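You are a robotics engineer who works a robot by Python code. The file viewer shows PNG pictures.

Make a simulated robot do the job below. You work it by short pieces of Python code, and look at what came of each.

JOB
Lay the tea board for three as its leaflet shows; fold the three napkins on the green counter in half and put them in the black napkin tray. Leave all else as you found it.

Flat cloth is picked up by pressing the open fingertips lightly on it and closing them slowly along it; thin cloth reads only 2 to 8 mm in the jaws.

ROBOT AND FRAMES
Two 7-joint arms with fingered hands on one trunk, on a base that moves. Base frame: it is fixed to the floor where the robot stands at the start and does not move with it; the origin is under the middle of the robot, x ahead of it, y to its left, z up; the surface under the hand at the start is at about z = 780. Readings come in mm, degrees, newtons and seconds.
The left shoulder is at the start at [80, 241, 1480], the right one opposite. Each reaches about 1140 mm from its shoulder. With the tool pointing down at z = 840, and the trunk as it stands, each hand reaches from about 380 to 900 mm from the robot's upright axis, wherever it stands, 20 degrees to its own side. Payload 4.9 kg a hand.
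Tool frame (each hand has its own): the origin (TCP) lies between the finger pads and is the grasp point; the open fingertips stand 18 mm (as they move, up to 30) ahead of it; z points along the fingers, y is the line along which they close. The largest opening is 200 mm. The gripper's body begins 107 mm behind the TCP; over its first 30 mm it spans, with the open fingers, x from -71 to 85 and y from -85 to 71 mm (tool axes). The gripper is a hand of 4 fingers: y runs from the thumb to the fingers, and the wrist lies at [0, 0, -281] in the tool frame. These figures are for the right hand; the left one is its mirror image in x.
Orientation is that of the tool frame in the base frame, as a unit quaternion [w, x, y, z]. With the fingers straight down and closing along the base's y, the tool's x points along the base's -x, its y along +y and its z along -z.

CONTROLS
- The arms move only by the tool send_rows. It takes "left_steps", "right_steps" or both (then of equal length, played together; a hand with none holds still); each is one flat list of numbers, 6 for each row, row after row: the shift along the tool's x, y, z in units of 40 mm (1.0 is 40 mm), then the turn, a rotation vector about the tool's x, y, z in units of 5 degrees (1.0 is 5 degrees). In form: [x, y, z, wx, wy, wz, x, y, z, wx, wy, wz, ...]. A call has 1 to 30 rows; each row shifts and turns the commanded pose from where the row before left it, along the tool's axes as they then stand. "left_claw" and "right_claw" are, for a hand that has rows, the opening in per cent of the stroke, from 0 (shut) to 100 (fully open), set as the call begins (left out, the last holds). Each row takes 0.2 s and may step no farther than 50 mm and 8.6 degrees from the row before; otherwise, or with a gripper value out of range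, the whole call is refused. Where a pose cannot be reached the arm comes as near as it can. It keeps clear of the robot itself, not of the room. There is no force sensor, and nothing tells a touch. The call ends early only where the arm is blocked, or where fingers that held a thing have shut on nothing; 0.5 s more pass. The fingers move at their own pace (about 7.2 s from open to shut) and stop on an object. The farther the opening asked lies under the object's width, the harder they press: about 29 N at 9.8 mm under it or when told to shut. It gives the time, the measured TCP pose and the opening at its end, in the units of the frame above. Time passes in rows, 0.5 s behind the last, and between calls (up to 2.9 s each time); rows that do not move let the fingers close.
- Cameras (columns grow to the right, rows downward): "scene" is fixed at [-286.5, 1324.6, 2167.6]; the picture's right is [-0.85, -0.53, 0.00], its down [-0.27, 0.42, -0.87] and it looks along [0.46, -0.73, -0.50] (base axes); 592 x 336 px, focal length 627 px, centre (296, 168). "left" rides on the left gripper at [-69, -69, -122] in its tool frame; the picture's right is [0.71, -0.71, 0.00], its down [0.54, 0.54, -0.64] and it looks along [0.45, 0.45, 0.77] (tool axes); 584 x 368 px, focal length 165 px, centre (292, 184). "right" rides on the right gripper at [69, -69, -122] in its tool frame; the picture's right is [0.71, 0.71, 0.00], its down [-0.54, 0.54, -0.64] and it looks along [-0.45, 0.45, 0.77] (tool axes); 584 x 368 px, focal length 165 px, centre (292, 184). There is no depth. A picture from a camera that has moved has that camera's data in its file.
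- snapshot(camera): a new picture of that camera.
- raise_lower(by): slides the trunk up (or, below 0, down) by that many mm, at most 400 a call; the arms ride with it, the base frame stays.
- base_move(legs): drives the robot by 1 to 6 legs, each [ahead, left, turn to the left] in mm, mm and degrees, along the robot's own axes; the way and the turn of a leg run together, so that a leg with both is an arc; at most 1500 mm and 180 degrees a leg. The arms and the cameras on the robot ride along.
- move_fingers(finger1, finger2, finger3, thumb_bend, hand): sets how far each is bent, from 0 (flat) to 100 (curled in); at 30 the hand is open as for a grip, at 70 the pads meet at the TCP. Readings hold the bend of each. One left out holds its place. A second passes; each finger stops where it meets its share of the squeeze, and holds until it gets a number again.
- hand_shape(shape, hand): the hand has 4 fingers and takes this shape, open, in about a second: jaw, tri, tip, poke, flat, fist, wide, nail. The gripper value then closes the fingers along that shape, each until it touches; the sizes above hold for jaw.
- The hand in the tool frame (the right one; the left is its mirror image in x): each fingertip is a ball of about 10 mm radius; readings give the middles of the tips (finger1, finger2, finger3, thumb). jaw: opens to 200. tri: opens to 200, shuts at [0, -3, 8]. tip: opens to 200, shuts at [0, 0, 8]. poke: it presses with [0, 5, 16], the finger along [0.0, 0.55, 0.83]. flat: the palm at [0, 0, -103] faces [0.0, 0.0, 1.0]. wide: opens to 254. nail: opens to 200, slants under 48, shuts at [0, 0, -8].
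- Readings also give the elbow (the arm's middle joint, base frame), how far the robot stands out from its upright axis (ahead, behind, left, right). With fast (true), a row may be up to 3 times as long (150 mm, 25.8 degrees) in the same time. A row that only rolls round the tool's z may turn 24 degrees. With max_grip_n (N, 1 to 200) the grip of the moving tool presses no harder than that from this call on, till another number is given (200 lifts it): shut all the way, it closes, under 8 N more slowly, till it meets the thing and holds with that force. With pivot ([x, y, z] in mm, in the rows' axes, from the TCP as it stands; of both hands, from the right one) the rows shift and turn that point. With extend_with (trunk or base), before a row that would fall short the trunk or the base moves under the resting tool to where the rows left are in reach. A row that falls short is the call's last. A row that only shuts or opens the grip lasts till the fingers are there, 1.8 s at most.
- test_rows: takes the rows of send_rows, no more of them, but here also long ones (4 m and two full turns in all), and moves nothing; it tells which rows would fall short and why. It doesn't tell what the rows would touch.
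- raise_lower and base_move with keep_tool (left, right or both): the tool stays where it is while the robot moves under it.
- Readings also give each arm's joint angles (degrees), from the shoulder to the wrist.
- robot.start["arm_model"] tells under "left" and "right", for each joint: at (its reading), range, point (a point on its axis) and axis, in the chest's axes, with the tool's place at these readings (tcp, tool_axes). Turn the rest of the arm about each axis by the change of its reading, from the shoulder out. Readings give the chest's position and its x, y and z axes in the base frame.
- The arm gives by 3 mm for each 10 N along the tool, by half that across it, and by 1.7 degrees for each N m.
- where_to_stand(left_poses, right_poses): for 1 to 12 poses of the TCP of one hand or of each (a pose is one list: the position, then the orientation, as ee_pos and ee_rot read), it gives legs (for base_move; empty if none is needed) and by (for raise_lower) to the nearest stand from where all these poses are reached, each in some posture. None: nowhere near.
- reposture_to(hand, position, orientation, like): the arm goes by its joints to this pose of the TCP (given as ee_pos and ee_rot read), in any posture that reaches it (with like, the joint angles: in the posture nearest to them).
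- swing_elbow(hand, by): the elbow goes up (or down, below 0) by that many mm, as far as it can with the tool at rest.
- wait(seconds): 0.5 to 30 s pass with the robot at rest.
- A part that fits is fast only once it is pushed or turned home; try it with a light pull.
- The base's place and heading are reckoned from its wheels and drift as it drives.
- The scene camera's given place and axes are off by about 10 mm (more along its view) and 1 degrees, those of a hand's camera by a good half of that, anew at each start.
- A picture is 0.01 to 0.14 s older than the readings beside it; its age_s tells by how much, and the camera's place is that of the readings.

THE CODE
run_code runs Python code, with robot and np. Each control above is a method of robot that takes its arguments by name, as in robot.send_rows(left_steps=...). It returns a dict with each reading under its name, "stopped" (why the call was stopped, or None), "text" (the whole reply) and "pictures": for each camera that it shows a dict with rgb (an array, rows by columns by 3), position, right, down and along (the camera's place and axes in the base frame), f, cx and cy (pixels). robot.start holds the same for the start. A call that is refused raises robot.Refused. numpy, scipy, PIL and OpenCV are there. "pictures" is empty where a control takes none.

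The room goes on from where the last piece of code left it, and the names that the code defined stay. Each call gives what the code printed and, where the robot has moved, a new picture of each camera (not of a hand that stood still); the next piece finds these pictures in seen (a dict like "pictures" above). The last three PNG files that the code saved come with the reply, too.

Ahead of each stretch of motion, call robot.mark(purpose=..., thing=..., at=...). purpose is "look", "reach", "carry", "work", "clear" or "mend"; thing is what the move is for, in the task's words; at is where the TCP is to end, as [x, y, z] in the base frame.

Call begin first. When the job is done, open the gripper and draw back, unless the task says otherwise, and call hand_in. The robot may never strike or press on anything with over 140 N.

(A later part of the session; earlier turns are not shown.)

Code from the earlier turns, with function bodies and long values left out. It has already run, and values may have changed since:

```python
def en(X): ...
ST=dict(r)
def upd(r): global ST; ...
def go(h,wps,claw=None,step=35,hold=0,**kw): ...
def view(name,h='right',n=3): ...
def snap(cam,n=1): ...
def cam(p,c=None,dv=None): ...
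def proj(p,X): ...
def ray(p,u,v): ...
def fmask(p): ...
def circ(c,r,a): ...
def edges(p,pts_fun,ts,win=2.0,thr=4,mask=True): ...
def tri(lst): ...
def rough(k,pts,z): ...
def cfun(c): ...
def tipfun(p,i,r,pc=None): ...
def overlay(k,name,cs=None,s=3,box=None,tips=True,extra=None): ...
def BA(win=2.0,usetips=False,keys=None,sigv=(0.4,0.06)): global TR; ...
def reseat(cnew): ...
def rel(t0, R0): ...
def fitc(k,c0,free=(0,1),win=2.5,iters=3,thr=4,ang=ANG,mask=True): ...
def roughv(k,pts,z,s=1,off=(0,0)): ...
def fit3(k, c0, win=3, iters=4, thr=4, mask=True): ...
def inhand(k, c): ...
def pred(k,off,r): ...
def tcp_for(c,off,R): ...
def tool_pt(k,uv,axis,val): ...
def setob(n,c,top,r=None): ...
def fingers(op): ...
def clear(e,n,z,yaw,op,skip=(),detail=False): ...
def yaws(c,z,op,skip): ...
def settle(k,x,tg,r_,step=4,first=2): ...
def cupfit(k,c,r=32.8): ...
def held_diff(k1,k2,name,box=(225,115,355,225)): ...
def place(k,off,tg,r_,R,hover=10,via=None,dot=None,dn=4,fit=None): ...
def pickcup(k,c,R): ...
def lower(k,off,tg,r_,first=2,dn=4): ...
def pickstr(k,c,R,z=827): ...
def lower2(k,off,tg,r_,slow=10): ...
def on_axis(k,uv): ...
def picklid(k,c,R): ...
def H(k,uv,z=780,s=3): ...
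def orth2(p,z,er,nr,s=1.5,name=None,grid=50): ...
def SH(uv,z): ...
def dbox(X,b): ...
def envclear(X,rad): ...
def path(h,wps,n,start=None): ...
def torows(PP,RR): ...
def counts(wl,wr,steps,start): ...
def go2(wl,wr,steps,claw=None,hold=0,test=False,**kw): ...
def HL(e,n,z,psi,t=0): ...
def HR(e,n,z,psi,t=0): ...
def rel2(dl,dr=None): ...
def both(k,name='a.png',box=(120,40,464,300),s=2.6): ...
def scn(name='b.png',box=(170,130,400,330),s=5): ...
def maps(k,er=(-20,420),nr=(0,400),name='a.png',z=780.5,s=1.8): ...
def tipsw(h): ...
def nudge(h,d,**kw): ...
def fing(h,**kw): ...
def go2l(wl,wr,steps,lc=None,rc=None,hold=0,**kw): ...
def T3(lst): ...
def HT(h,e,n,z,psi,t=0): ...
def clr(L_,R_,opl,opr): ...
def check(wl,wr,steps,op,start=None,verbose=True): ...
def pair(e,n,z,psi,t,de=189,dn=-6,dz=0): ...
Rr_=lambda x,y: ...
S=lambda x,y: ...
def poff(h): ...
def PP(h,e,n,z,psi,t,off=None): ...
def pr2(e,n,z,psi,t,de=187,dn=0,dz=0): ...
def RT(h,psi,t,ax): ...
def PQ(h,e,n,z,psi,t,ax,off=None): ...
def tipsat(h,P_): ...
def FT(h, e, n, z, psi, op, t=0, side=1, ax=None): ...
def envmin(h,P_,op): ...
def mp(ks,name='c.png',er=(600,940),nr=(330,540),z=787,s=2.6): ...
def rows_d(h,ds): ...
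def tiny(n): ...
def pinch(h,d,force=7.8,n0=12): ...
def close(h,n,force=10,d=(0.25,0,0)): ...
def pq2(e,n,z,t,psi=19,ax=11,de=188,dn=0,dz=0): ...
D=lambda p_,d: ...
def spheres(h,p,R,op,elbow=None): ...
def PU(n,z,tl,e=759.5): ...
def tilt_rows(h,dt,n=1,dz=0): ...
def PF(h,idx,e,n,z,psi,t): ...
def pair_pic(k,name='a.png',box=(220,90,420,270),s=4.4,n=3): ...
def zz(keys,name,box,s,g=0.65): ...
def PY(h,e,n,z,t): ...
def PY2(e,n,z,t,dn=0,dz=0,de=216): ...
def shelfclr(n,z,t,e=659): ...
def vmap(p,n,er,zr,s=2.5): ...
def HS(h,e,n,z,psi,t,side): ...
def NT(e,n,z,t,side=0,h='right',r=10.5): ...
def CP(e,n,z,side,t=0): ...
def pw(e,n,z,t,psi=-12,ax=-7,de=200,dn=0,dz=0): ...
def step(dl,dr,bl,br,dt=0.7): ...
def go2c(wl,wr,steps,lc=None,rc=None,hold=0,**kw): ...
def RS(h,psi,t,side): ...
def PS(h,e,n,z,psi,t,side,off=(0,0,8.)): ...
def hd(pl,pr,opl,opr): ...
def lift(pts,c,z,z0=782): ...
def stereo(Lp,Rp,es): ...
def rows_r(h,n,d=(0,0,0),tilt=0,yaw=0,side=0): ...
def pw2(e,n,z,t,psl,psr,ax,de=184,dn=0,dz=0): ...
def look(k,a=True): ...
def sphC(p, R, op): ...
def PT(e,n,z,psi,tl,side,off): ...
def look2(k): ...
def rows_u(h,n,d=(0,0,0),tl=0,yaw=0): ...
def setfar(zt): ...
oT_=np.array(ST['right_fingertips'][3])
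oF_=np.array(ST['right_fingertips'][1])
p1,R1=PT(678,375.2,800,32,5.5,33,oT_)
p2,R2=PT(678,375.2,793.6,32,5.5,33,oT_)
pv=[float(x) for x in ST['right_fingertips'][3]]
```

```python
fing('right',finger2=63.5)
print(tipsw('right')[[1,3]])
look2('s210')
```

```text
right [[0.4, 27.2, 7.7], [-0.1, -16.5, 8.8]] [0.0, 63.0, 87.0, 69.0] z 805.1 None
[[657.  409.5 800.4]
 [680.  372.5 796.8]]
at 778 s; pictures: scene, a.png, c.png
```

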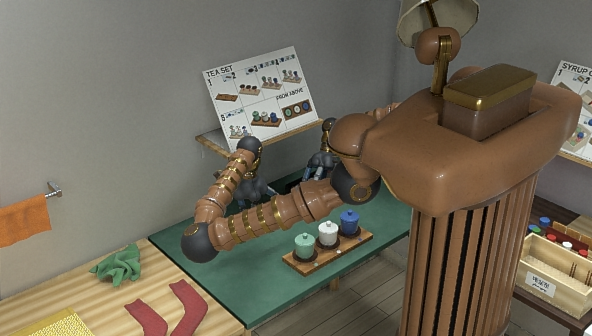

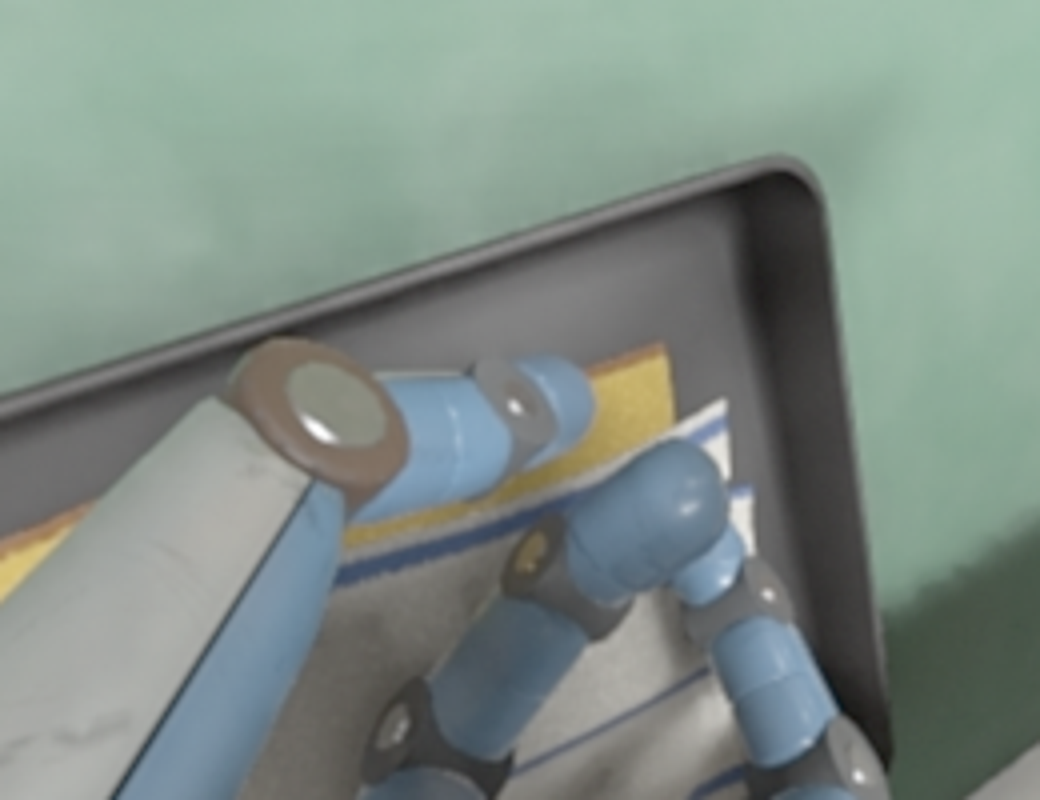

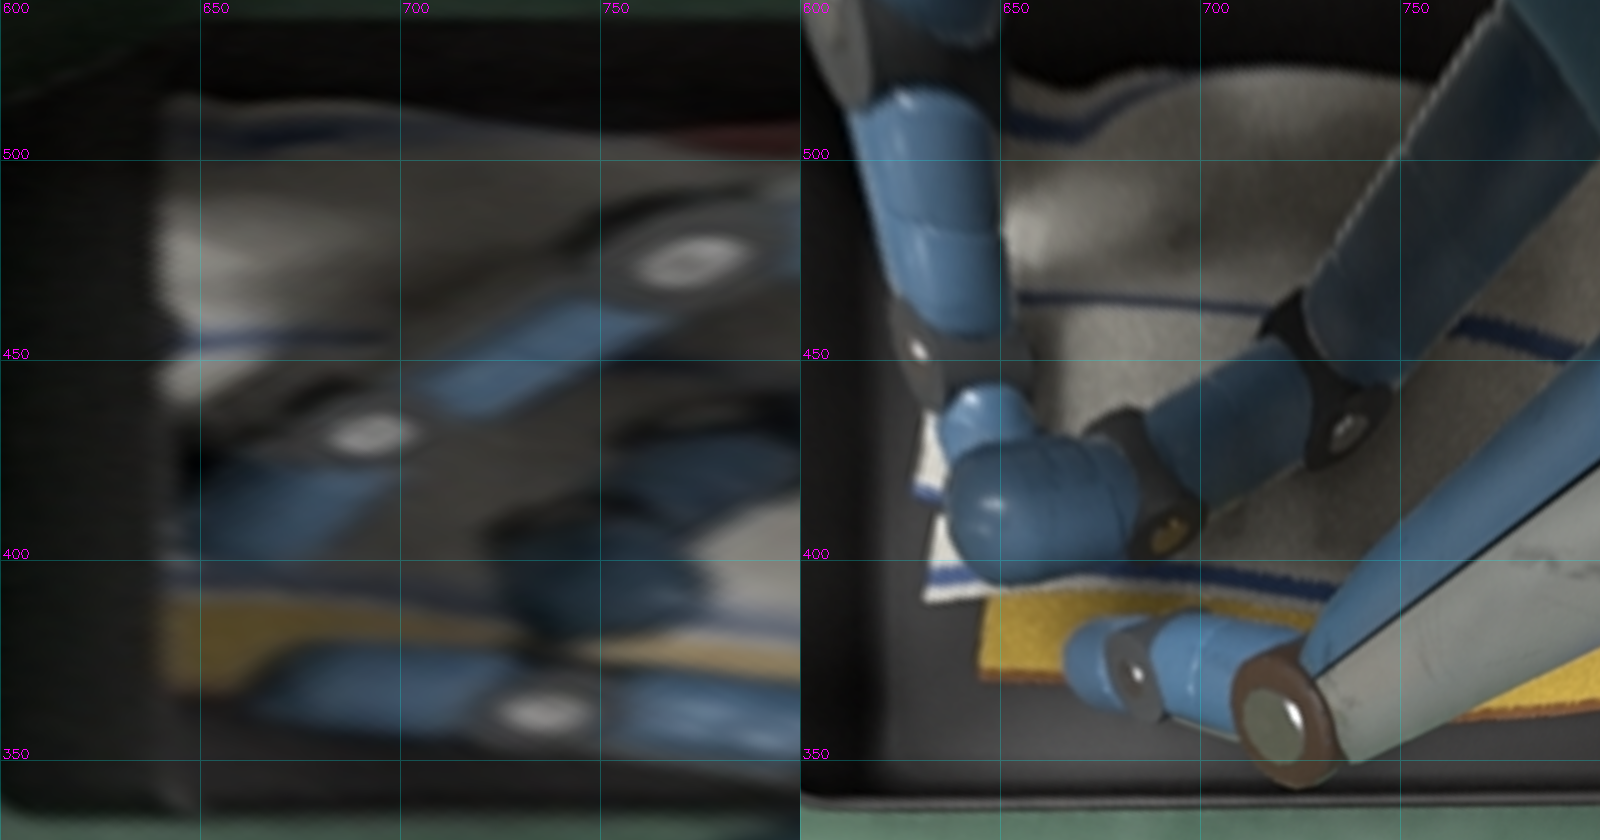

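```python
fing('right',finger2=60.5)
print(tipsw('right')[[1,3]])
look2('s211')
```

```text
right [[1.1, 33.4, 6.5], [0.3, -5.2, 4.7]] [0.0, 60.0, 87.0, 69.0] z 801.8 None
[[654.3 413.6 798.9]
 [676.2 381.8 797.7]]
at 780 s; pictures: scene, right, a.png, c.png
```

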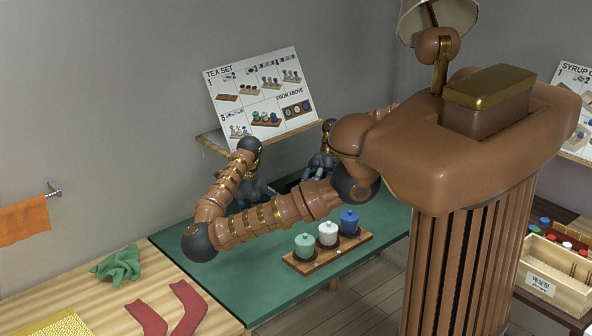

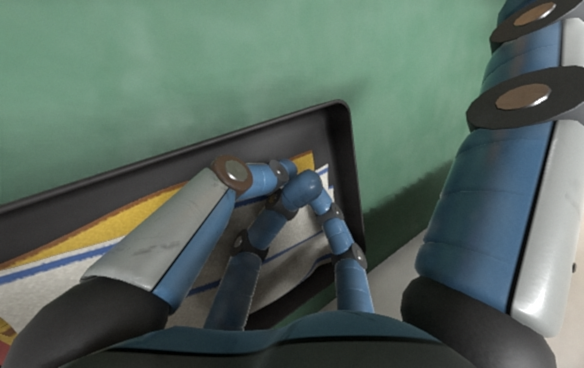

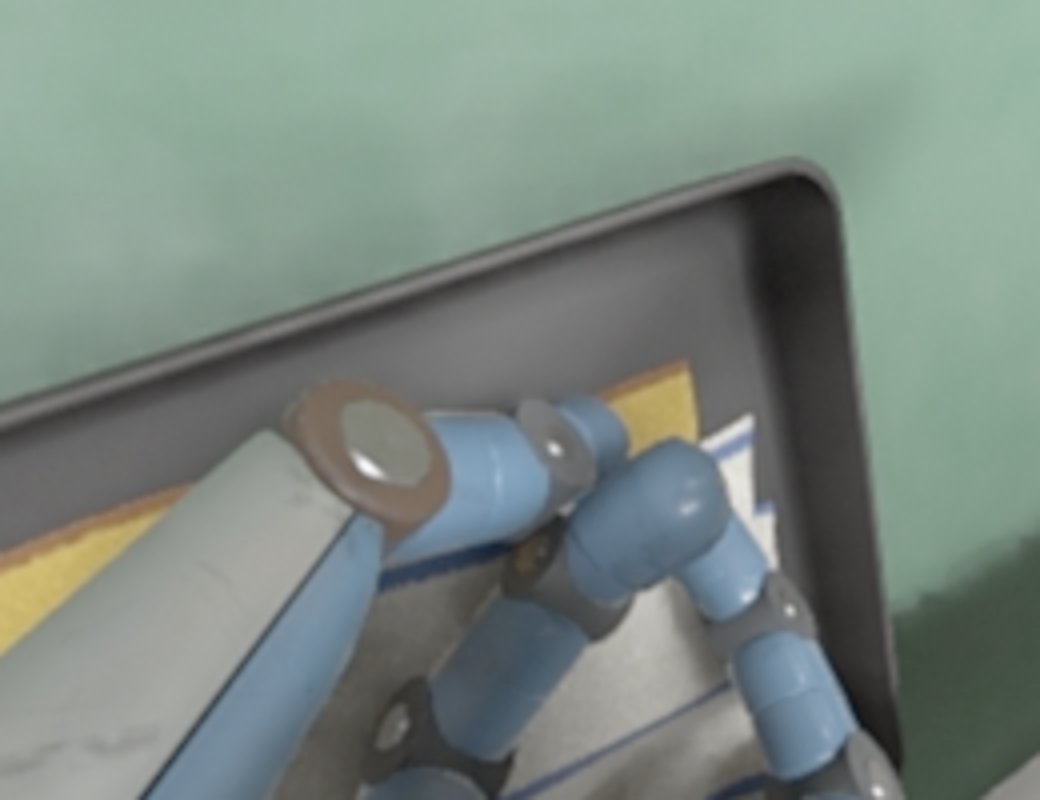

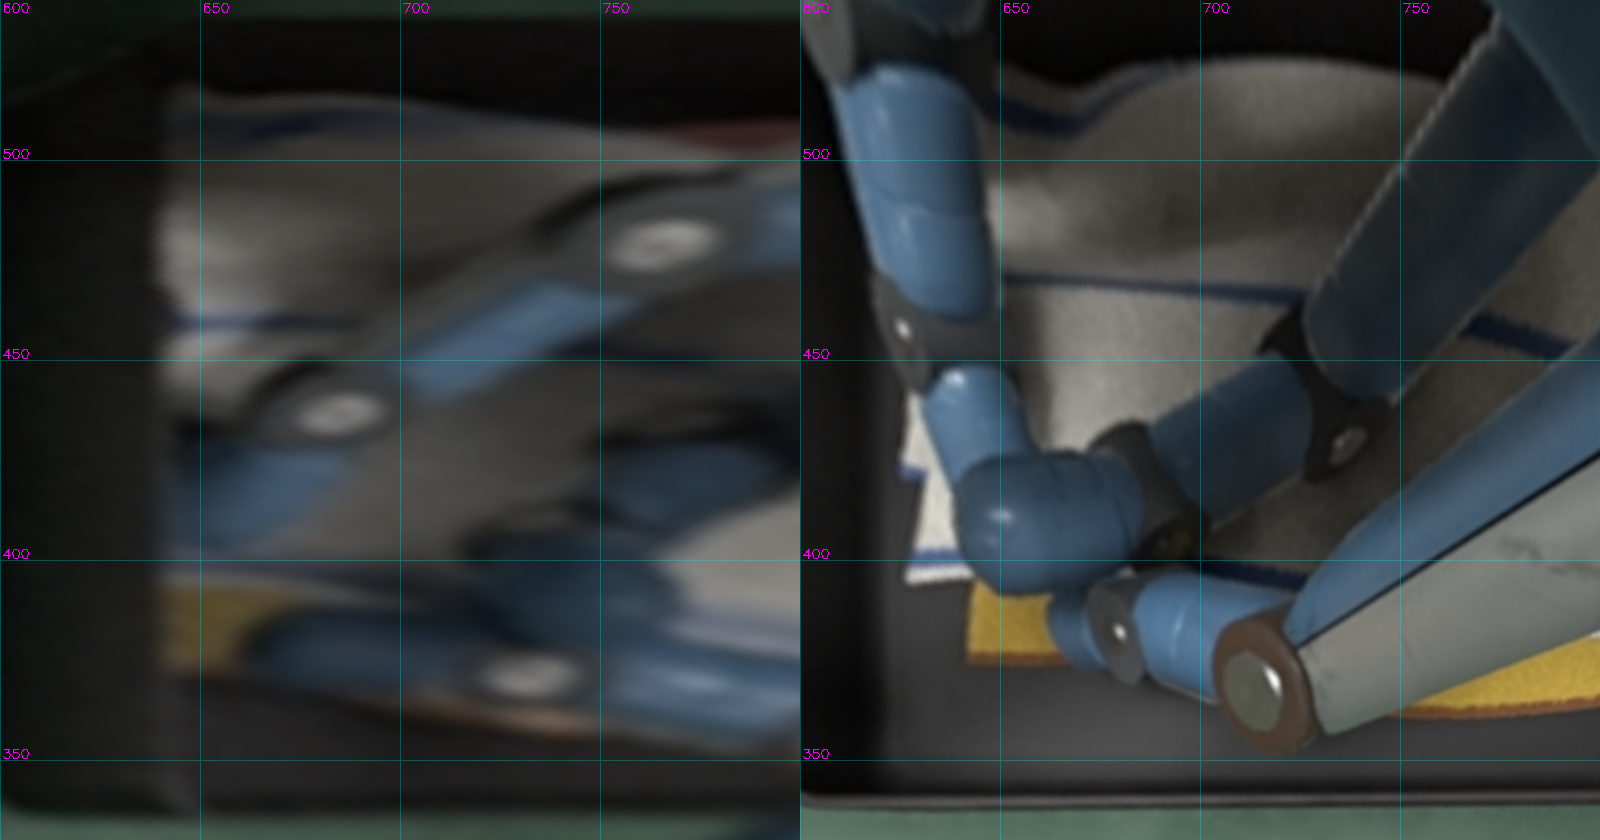

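```python
upd(robot.send_rows(right_steps=rows_d('right',[(0,0,5),(0,0,6)])))
fing('right',finger2=69.5,thumb_bend=69)
oT_=np.array(ST['right_fingertips'][3]); oF_=np.array(ST['right_fingertips'][1]); print(oT_,oF_)
print(tipsw('right'))
look2('s212')
```

```text
right [[-0.1, 17.5, 8.5], [0.4, -12.9, 7.7]] [0.0, 66.0, 87.0, 69.0] z 811.5 None
[  0.4 -12.9   7.7] [-0.1 17.5  8.5]
[[581.3 321.1 902. ]
 [663.  399.8 805.4]
 [675.7 384.7 843.5]
 [679.2 374.1 804.5]]
at 782 s; pictures: scene, right, a.png, c.png
```

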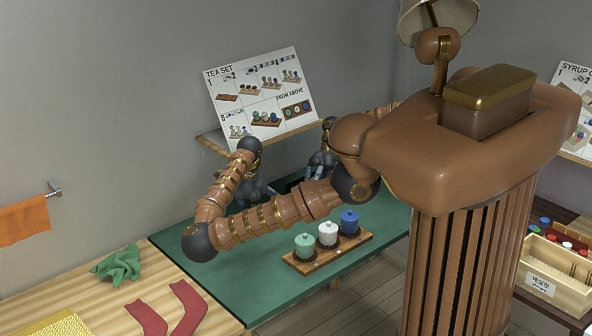

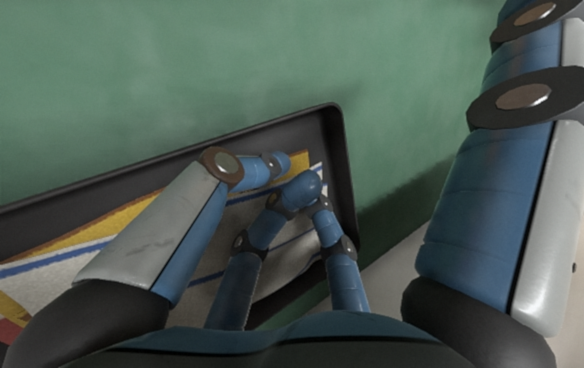

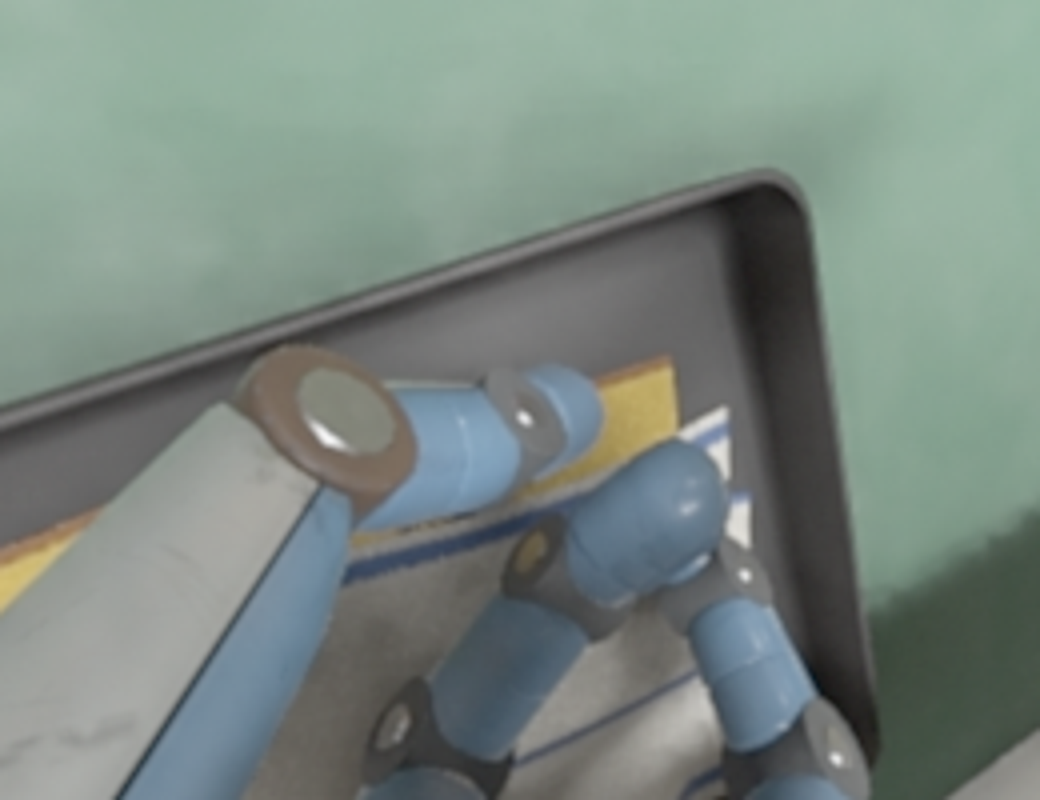

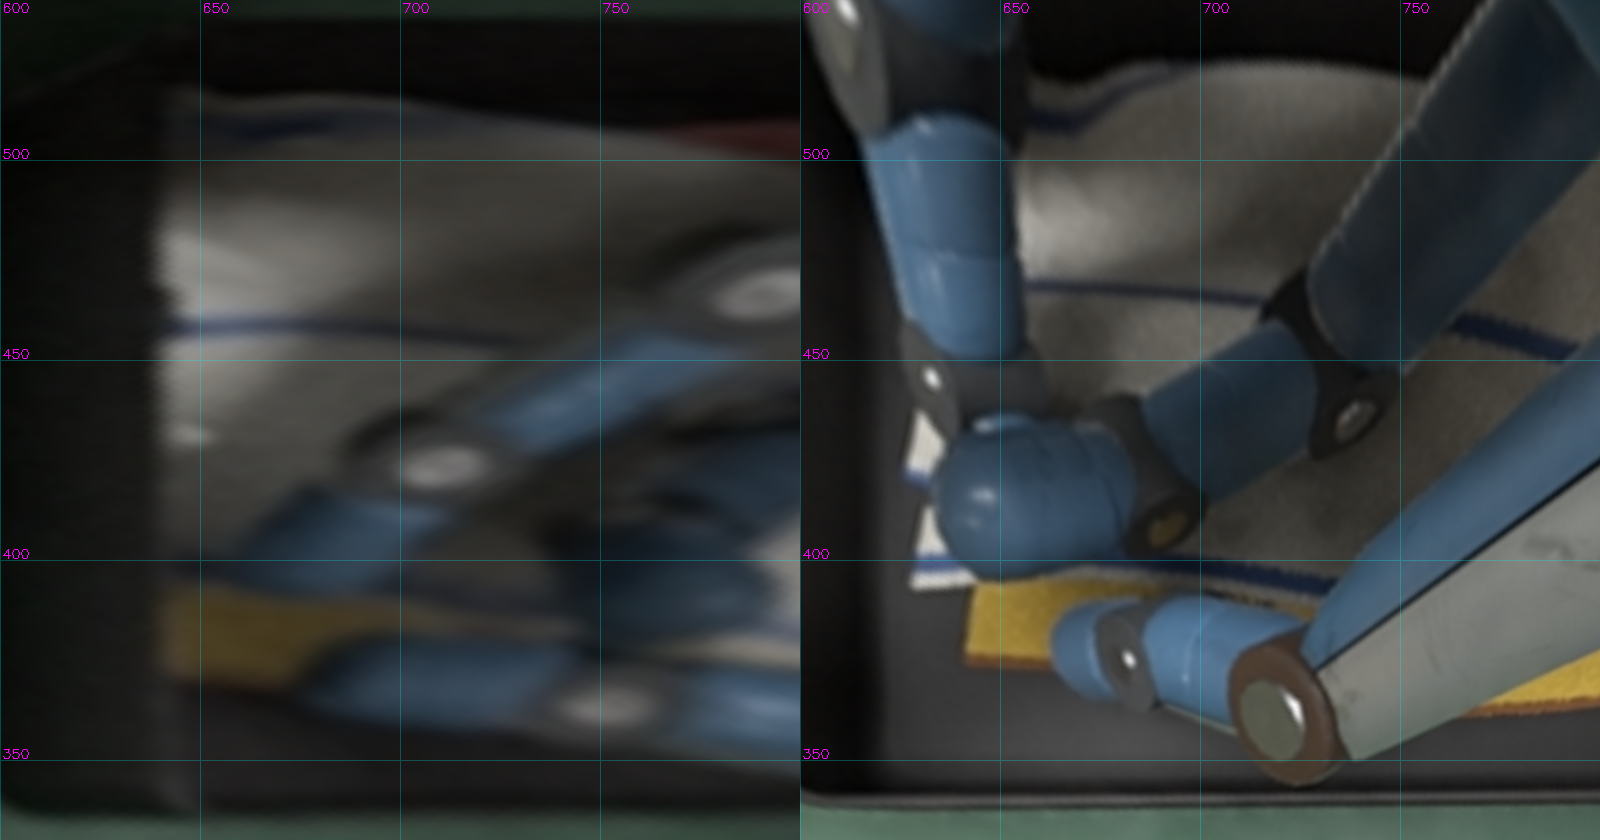

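```python
print(ST['right_fingertips'],ST['right_bend'])
oT_=np.array([0.2,-11.8,7.7]); oF_=np.array([0.2,11.7,7.7])
p1,R1=PT(671,382,801,30,3.6,33,oT_); p2,R2=PT(671,382,794.3,30,3.6,33,oT_)
print('far',en(p2+R2@oF_))
go('right',[(p1,R1,6),(p2,R2,3)])
print('cmd',en(p2),tipsw('right')[[1,3]],ST['right_bend'],ST['right_fingertips'])
look2('s213')
```

```text
[[146.4, 0.0, -12.4], [-0.1, 17.5, 8.5], [19.1, 0.2, -25.8], [0.4, -12.9, 7.7]] [0.0, 66.0, 87.0, 69.0]
far [659.3 402.3 795.8]
right t 783.3 enz [669.2 393.9 804.1] yaw -58.1 zaxis [-0.496, -0.232, -0.837] open 133.0 q [42.0, 72.4, -106.1, 61.4, 116.4, -72.0, -19.4] stopped None
cmd [669.1 394.  801.4] [[659.4 403.1 798.4]
 [671.6 382.  795.7]] [0.0, 69.0, 87.0, 69.0] [[146.4, 0.0, -12.4], [-0.2, 12.5, 7.5], [19.1, 0.2, -25.8], [-1.1, -12.0, 8.6]]
at 783 s; pictures: scene, right, a.png, c.png
```

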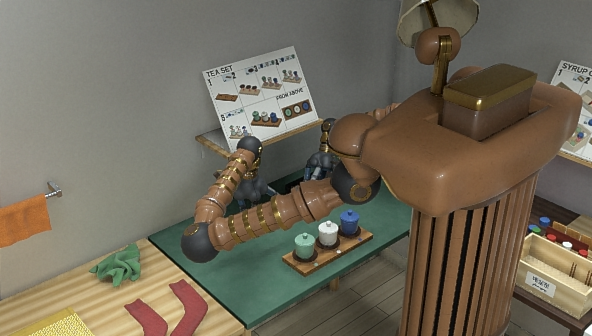

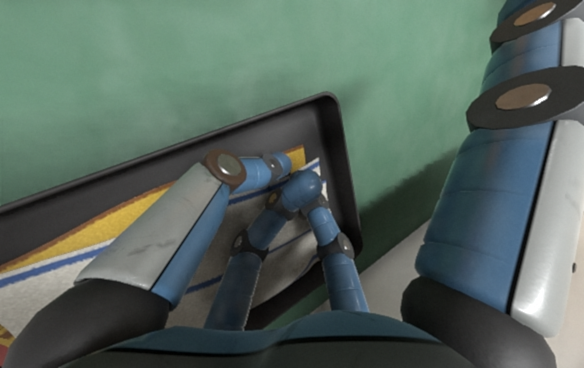

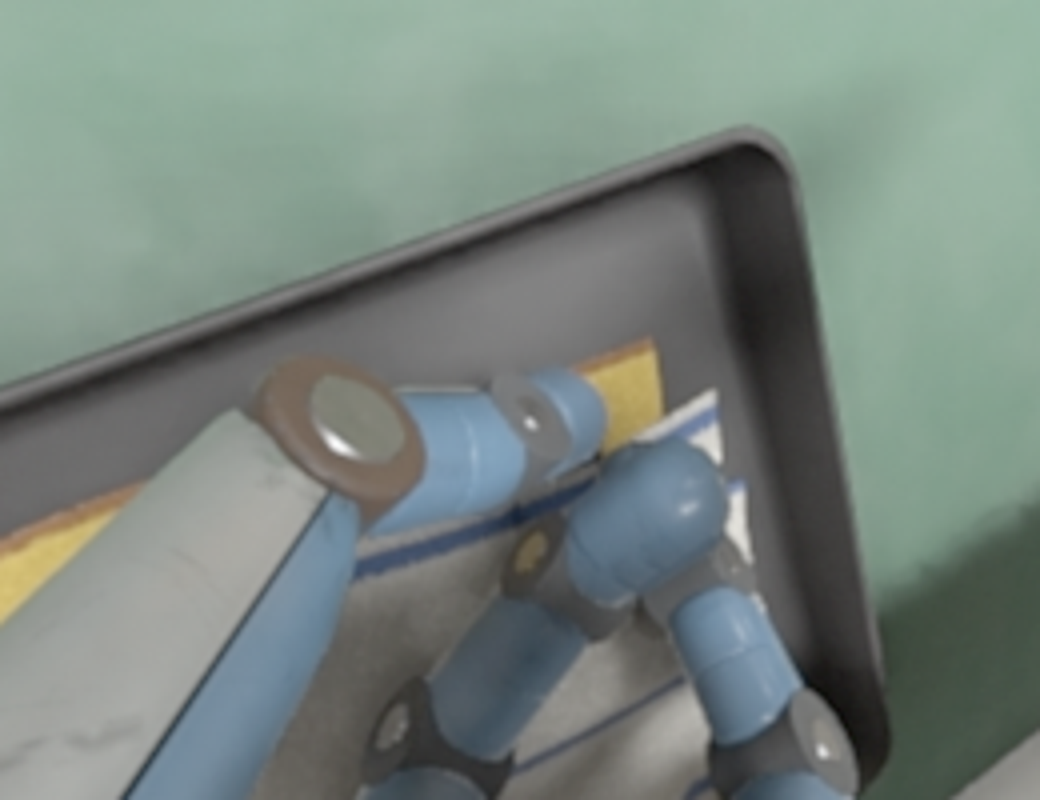

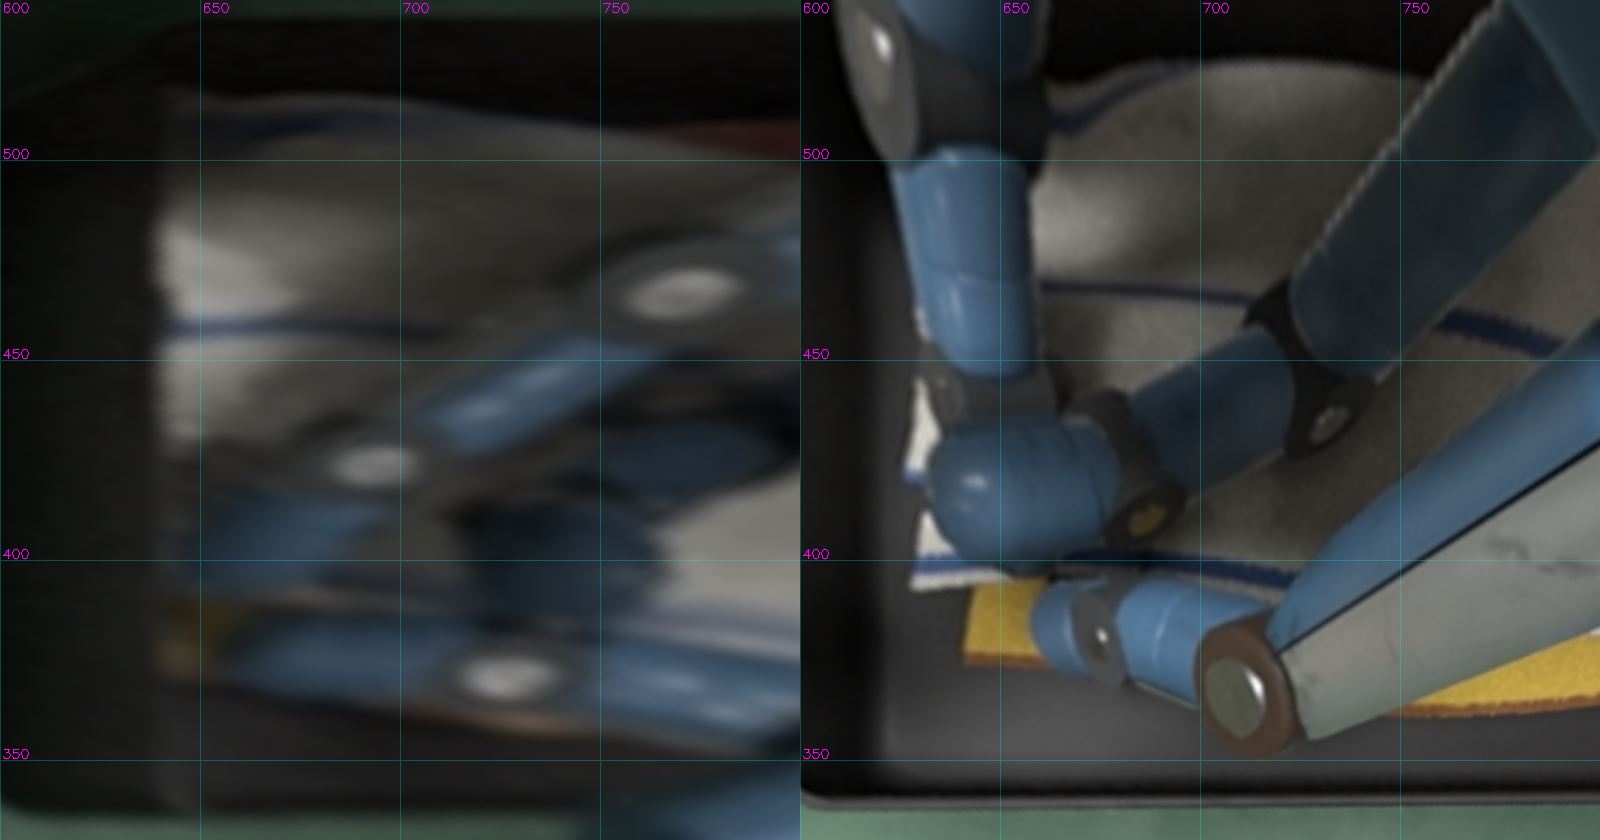

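```python
fing('right',thumb_bend=66.5)
print(tipsw('right')[[1,3]])
look2('s214')
```

```text
right [[-0.2, 12.5, 7.5], [0.2, -12.6, 7.8]] [0.0, 69.0, 87.0, 68.0] z 803.8 None
[[659.3 403.1 798.1]
 [671.3 381.1 796.6]]
at 785 s; pictures: scene, a.png, c.png
```

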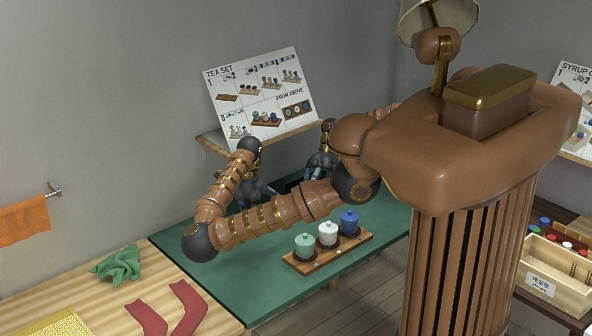

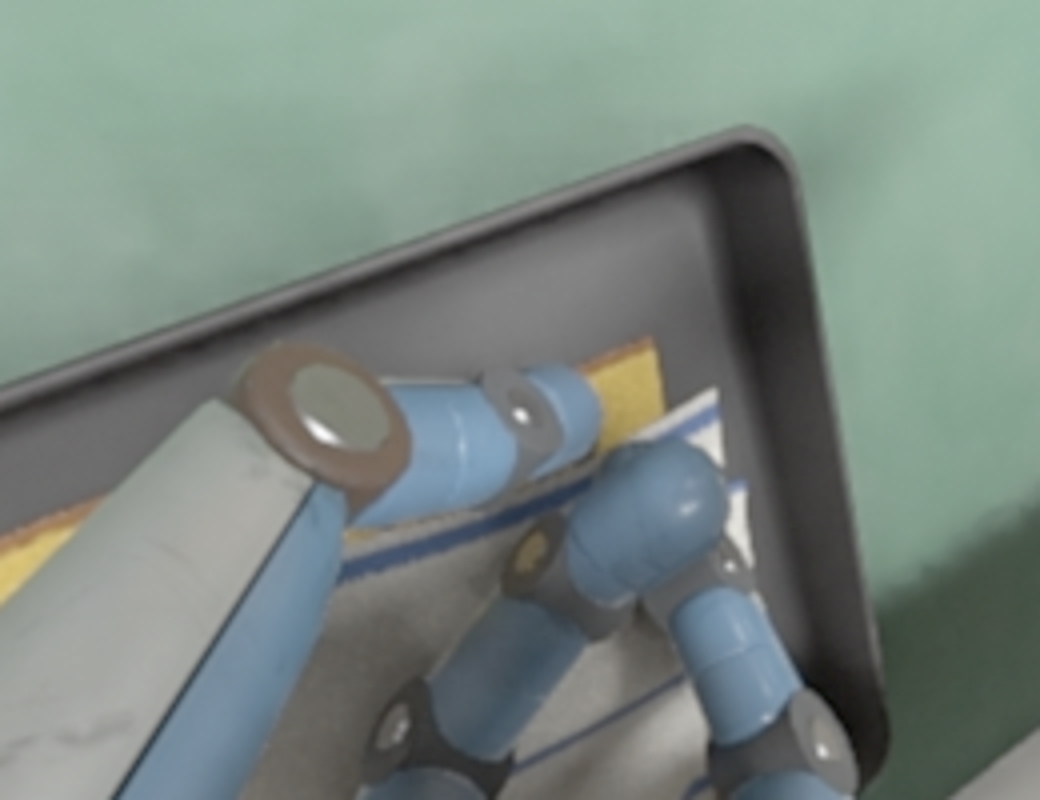

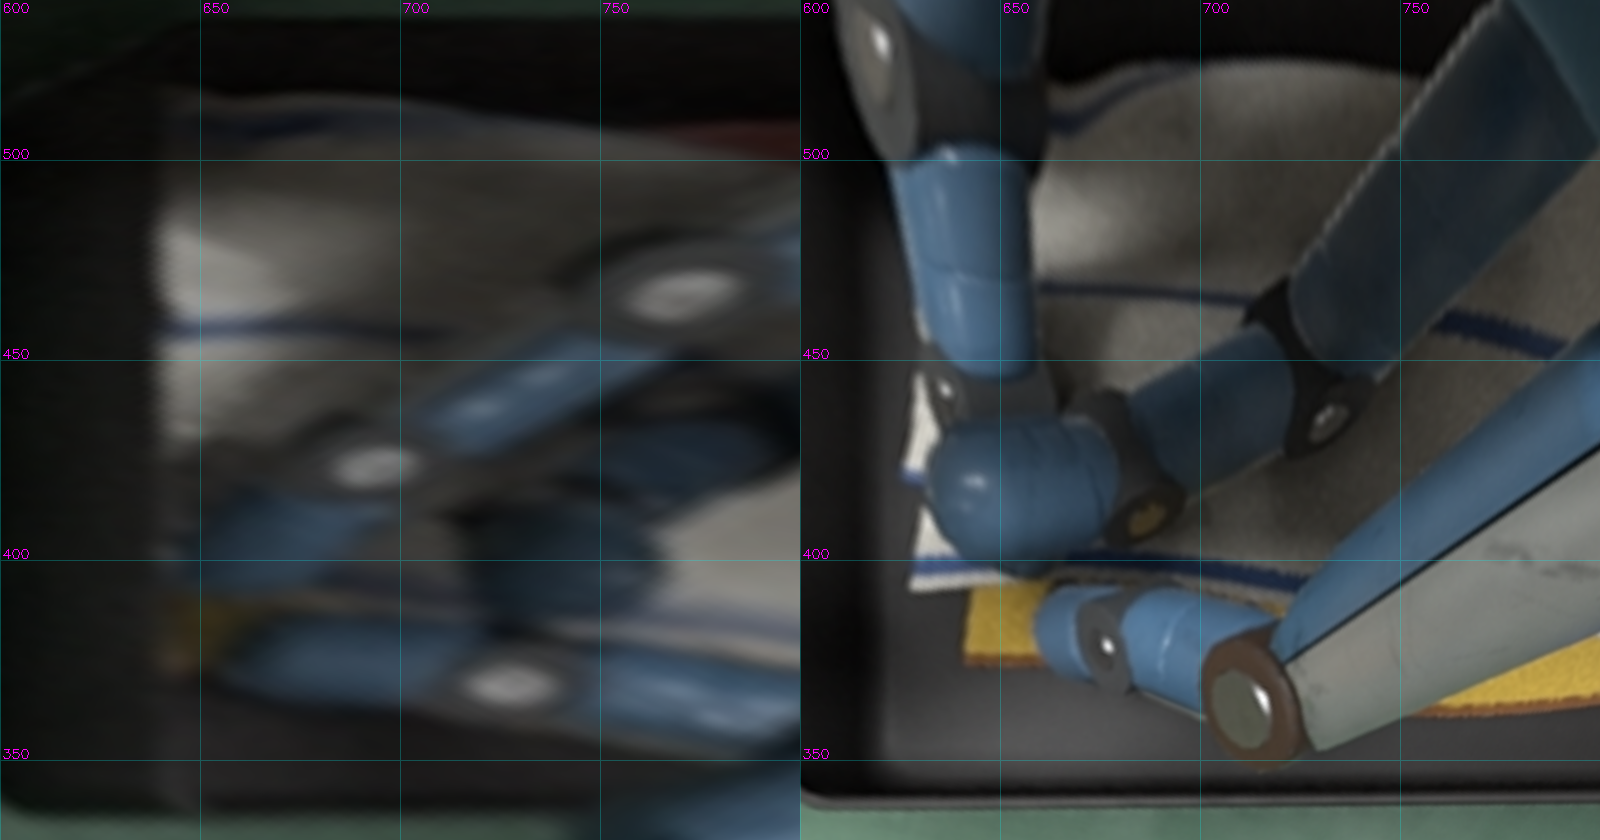

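```python
fing('right',thumb_bend=64)
print(tipsw('right')[[1,3]])
look2('s215')
```

```text
right [[-0.2, 12.5, 7.5], [-0.2, -17.1, 7.0]] [0.0, 69.0, 87.0, 66.0] z 803.9 None
[[659.4 402.9 798.2]
 [674.3 377.4 796.9]]
at 786 s; pictures: scene, a.png, c.png
```

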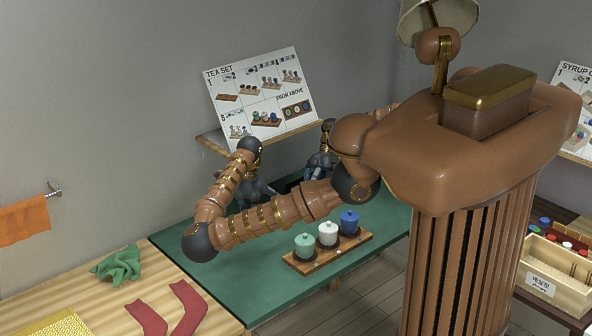

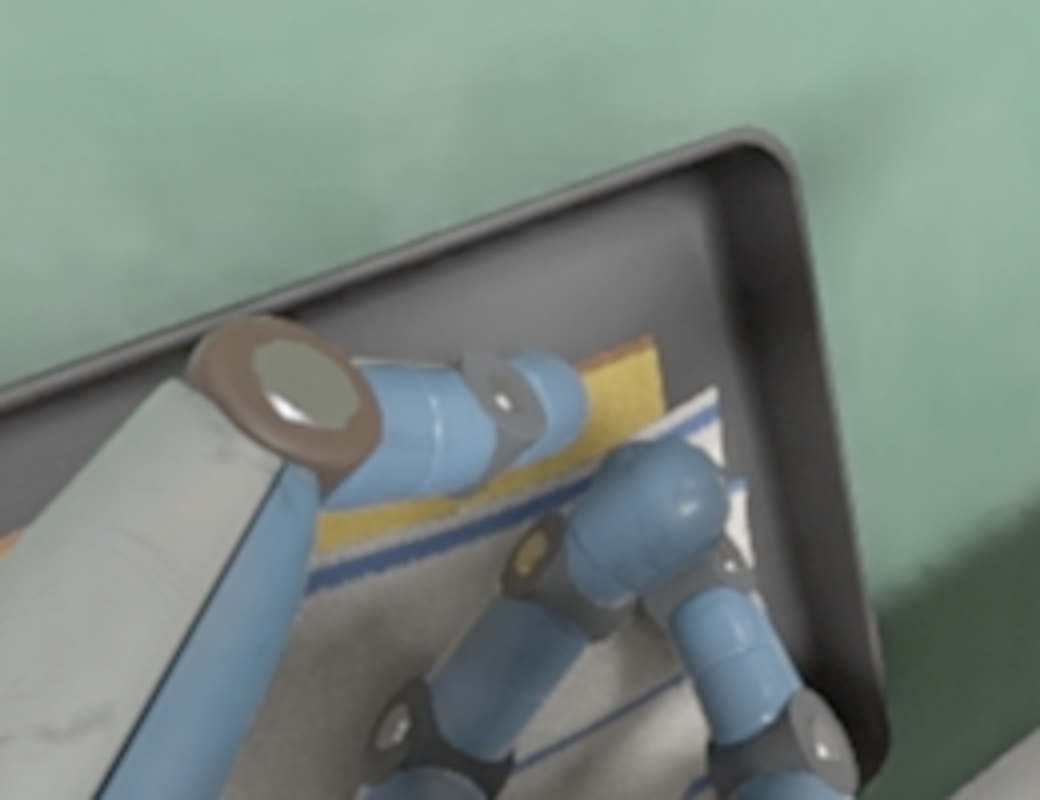

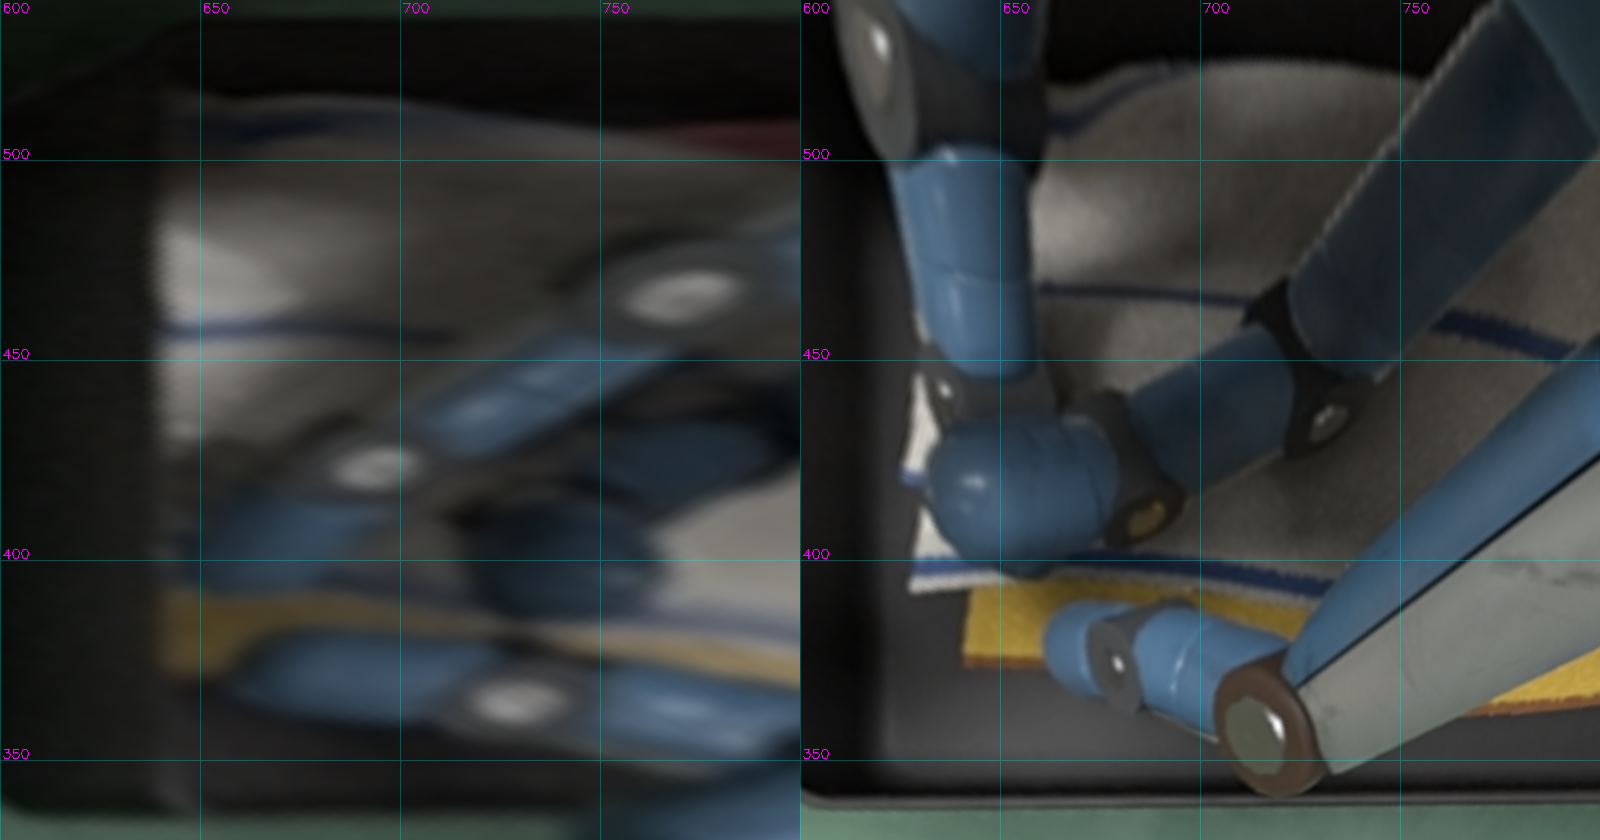

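```python
pv=[float(x) for x in ST['right_fingertips'][1]]
fing('right',thumb_bend=68.5)
r=upd(robot.send_rows(right_steps=rows_u('right',1,(0,0,0.5),tl=-4.5)+rows_u('right',3,(3.5,-7,0)),pivot=pv))
print(tipsw('right')[[1,3]],ST['right_bend'],ST['right_ee_pos'][2],ST['stopped'])
look2('s216')
```

```text
right [[1.0, 11.9, 7.8], [0.4, -15.9, 6.4]] [0.0, 70.0, 87.0, 66.0] z 803.1 None
[[661.3 395.4 797.9]
 [674.5 373.9 797.6]] [0.0, 69.0, 87.0, 68.0] 804.1 None
at 788 s; pictures: scene, right, a.png, c.png
```

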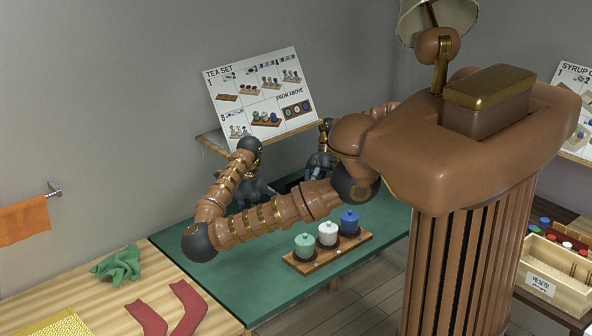

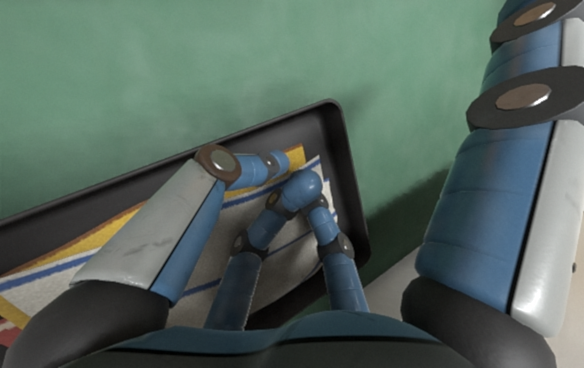

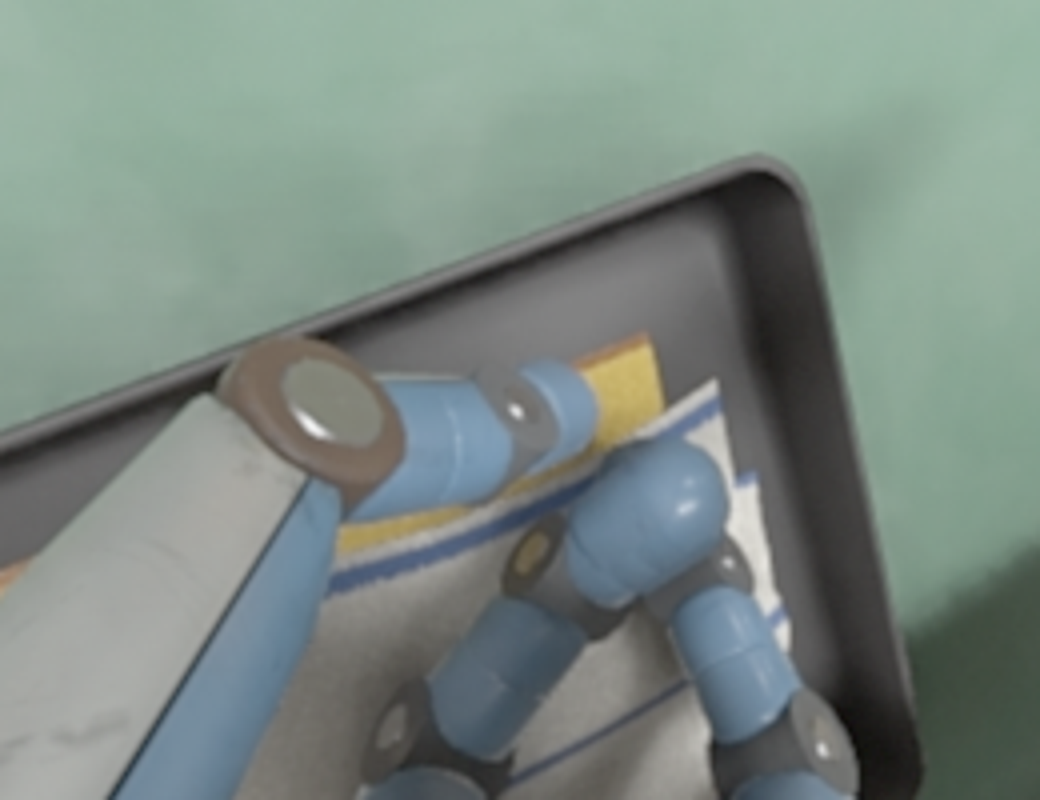

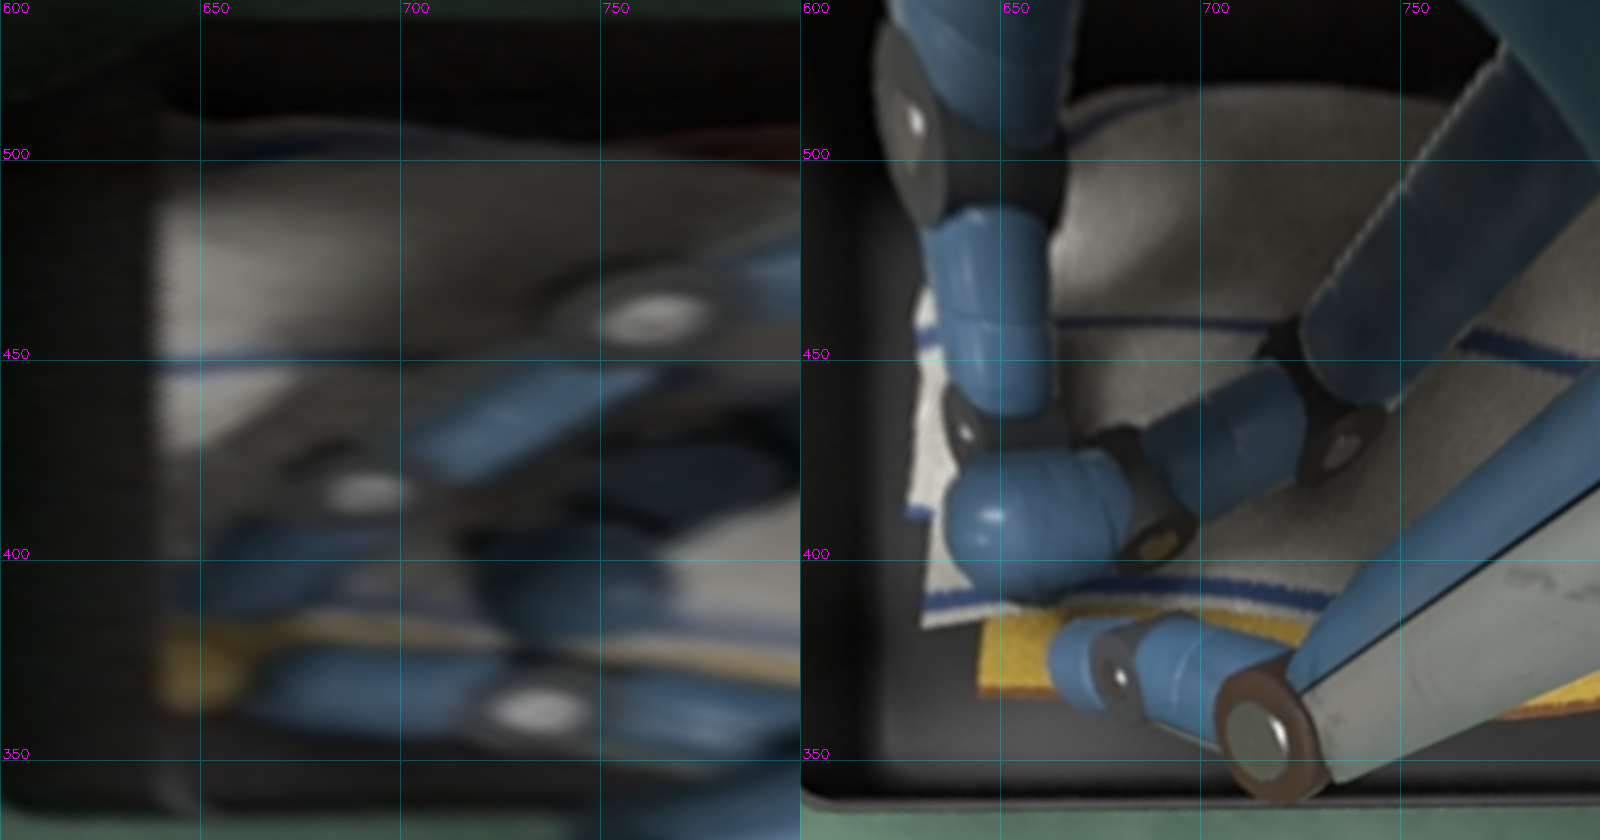

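```python
pv=[float(x) for x in ST['right_fingertips'][1]]
r=upd(robot.send_rows(right_steps=rows_u('right',2,(0,0,-0.7),tl=4.0),pivot=pv))
print(tipsw('right')[[1,3]],ST['right_bend'],ST['right_ee_pos'][2],ST['stopped'])
fing('right',finger2=66.5)
print(tipsw('right')[[1,3]])
look2('s217')
```

```text
[[661.8 394.8 798.6]
 [675.  373.4 796.5]] [0.0, 69.0, 87.0, 68.0] 804.0 None
right [[0.3, 19.2, 8.3], [0.3, -15.8, 8.3]] [0.0, 66.0, 87.0, 67.0] z 804.1 None
[[658.1 401.7 798.3]
 [675.5 371.4 796.5]]
at 791 s; pictures: scene, right, a.png, c.png
```

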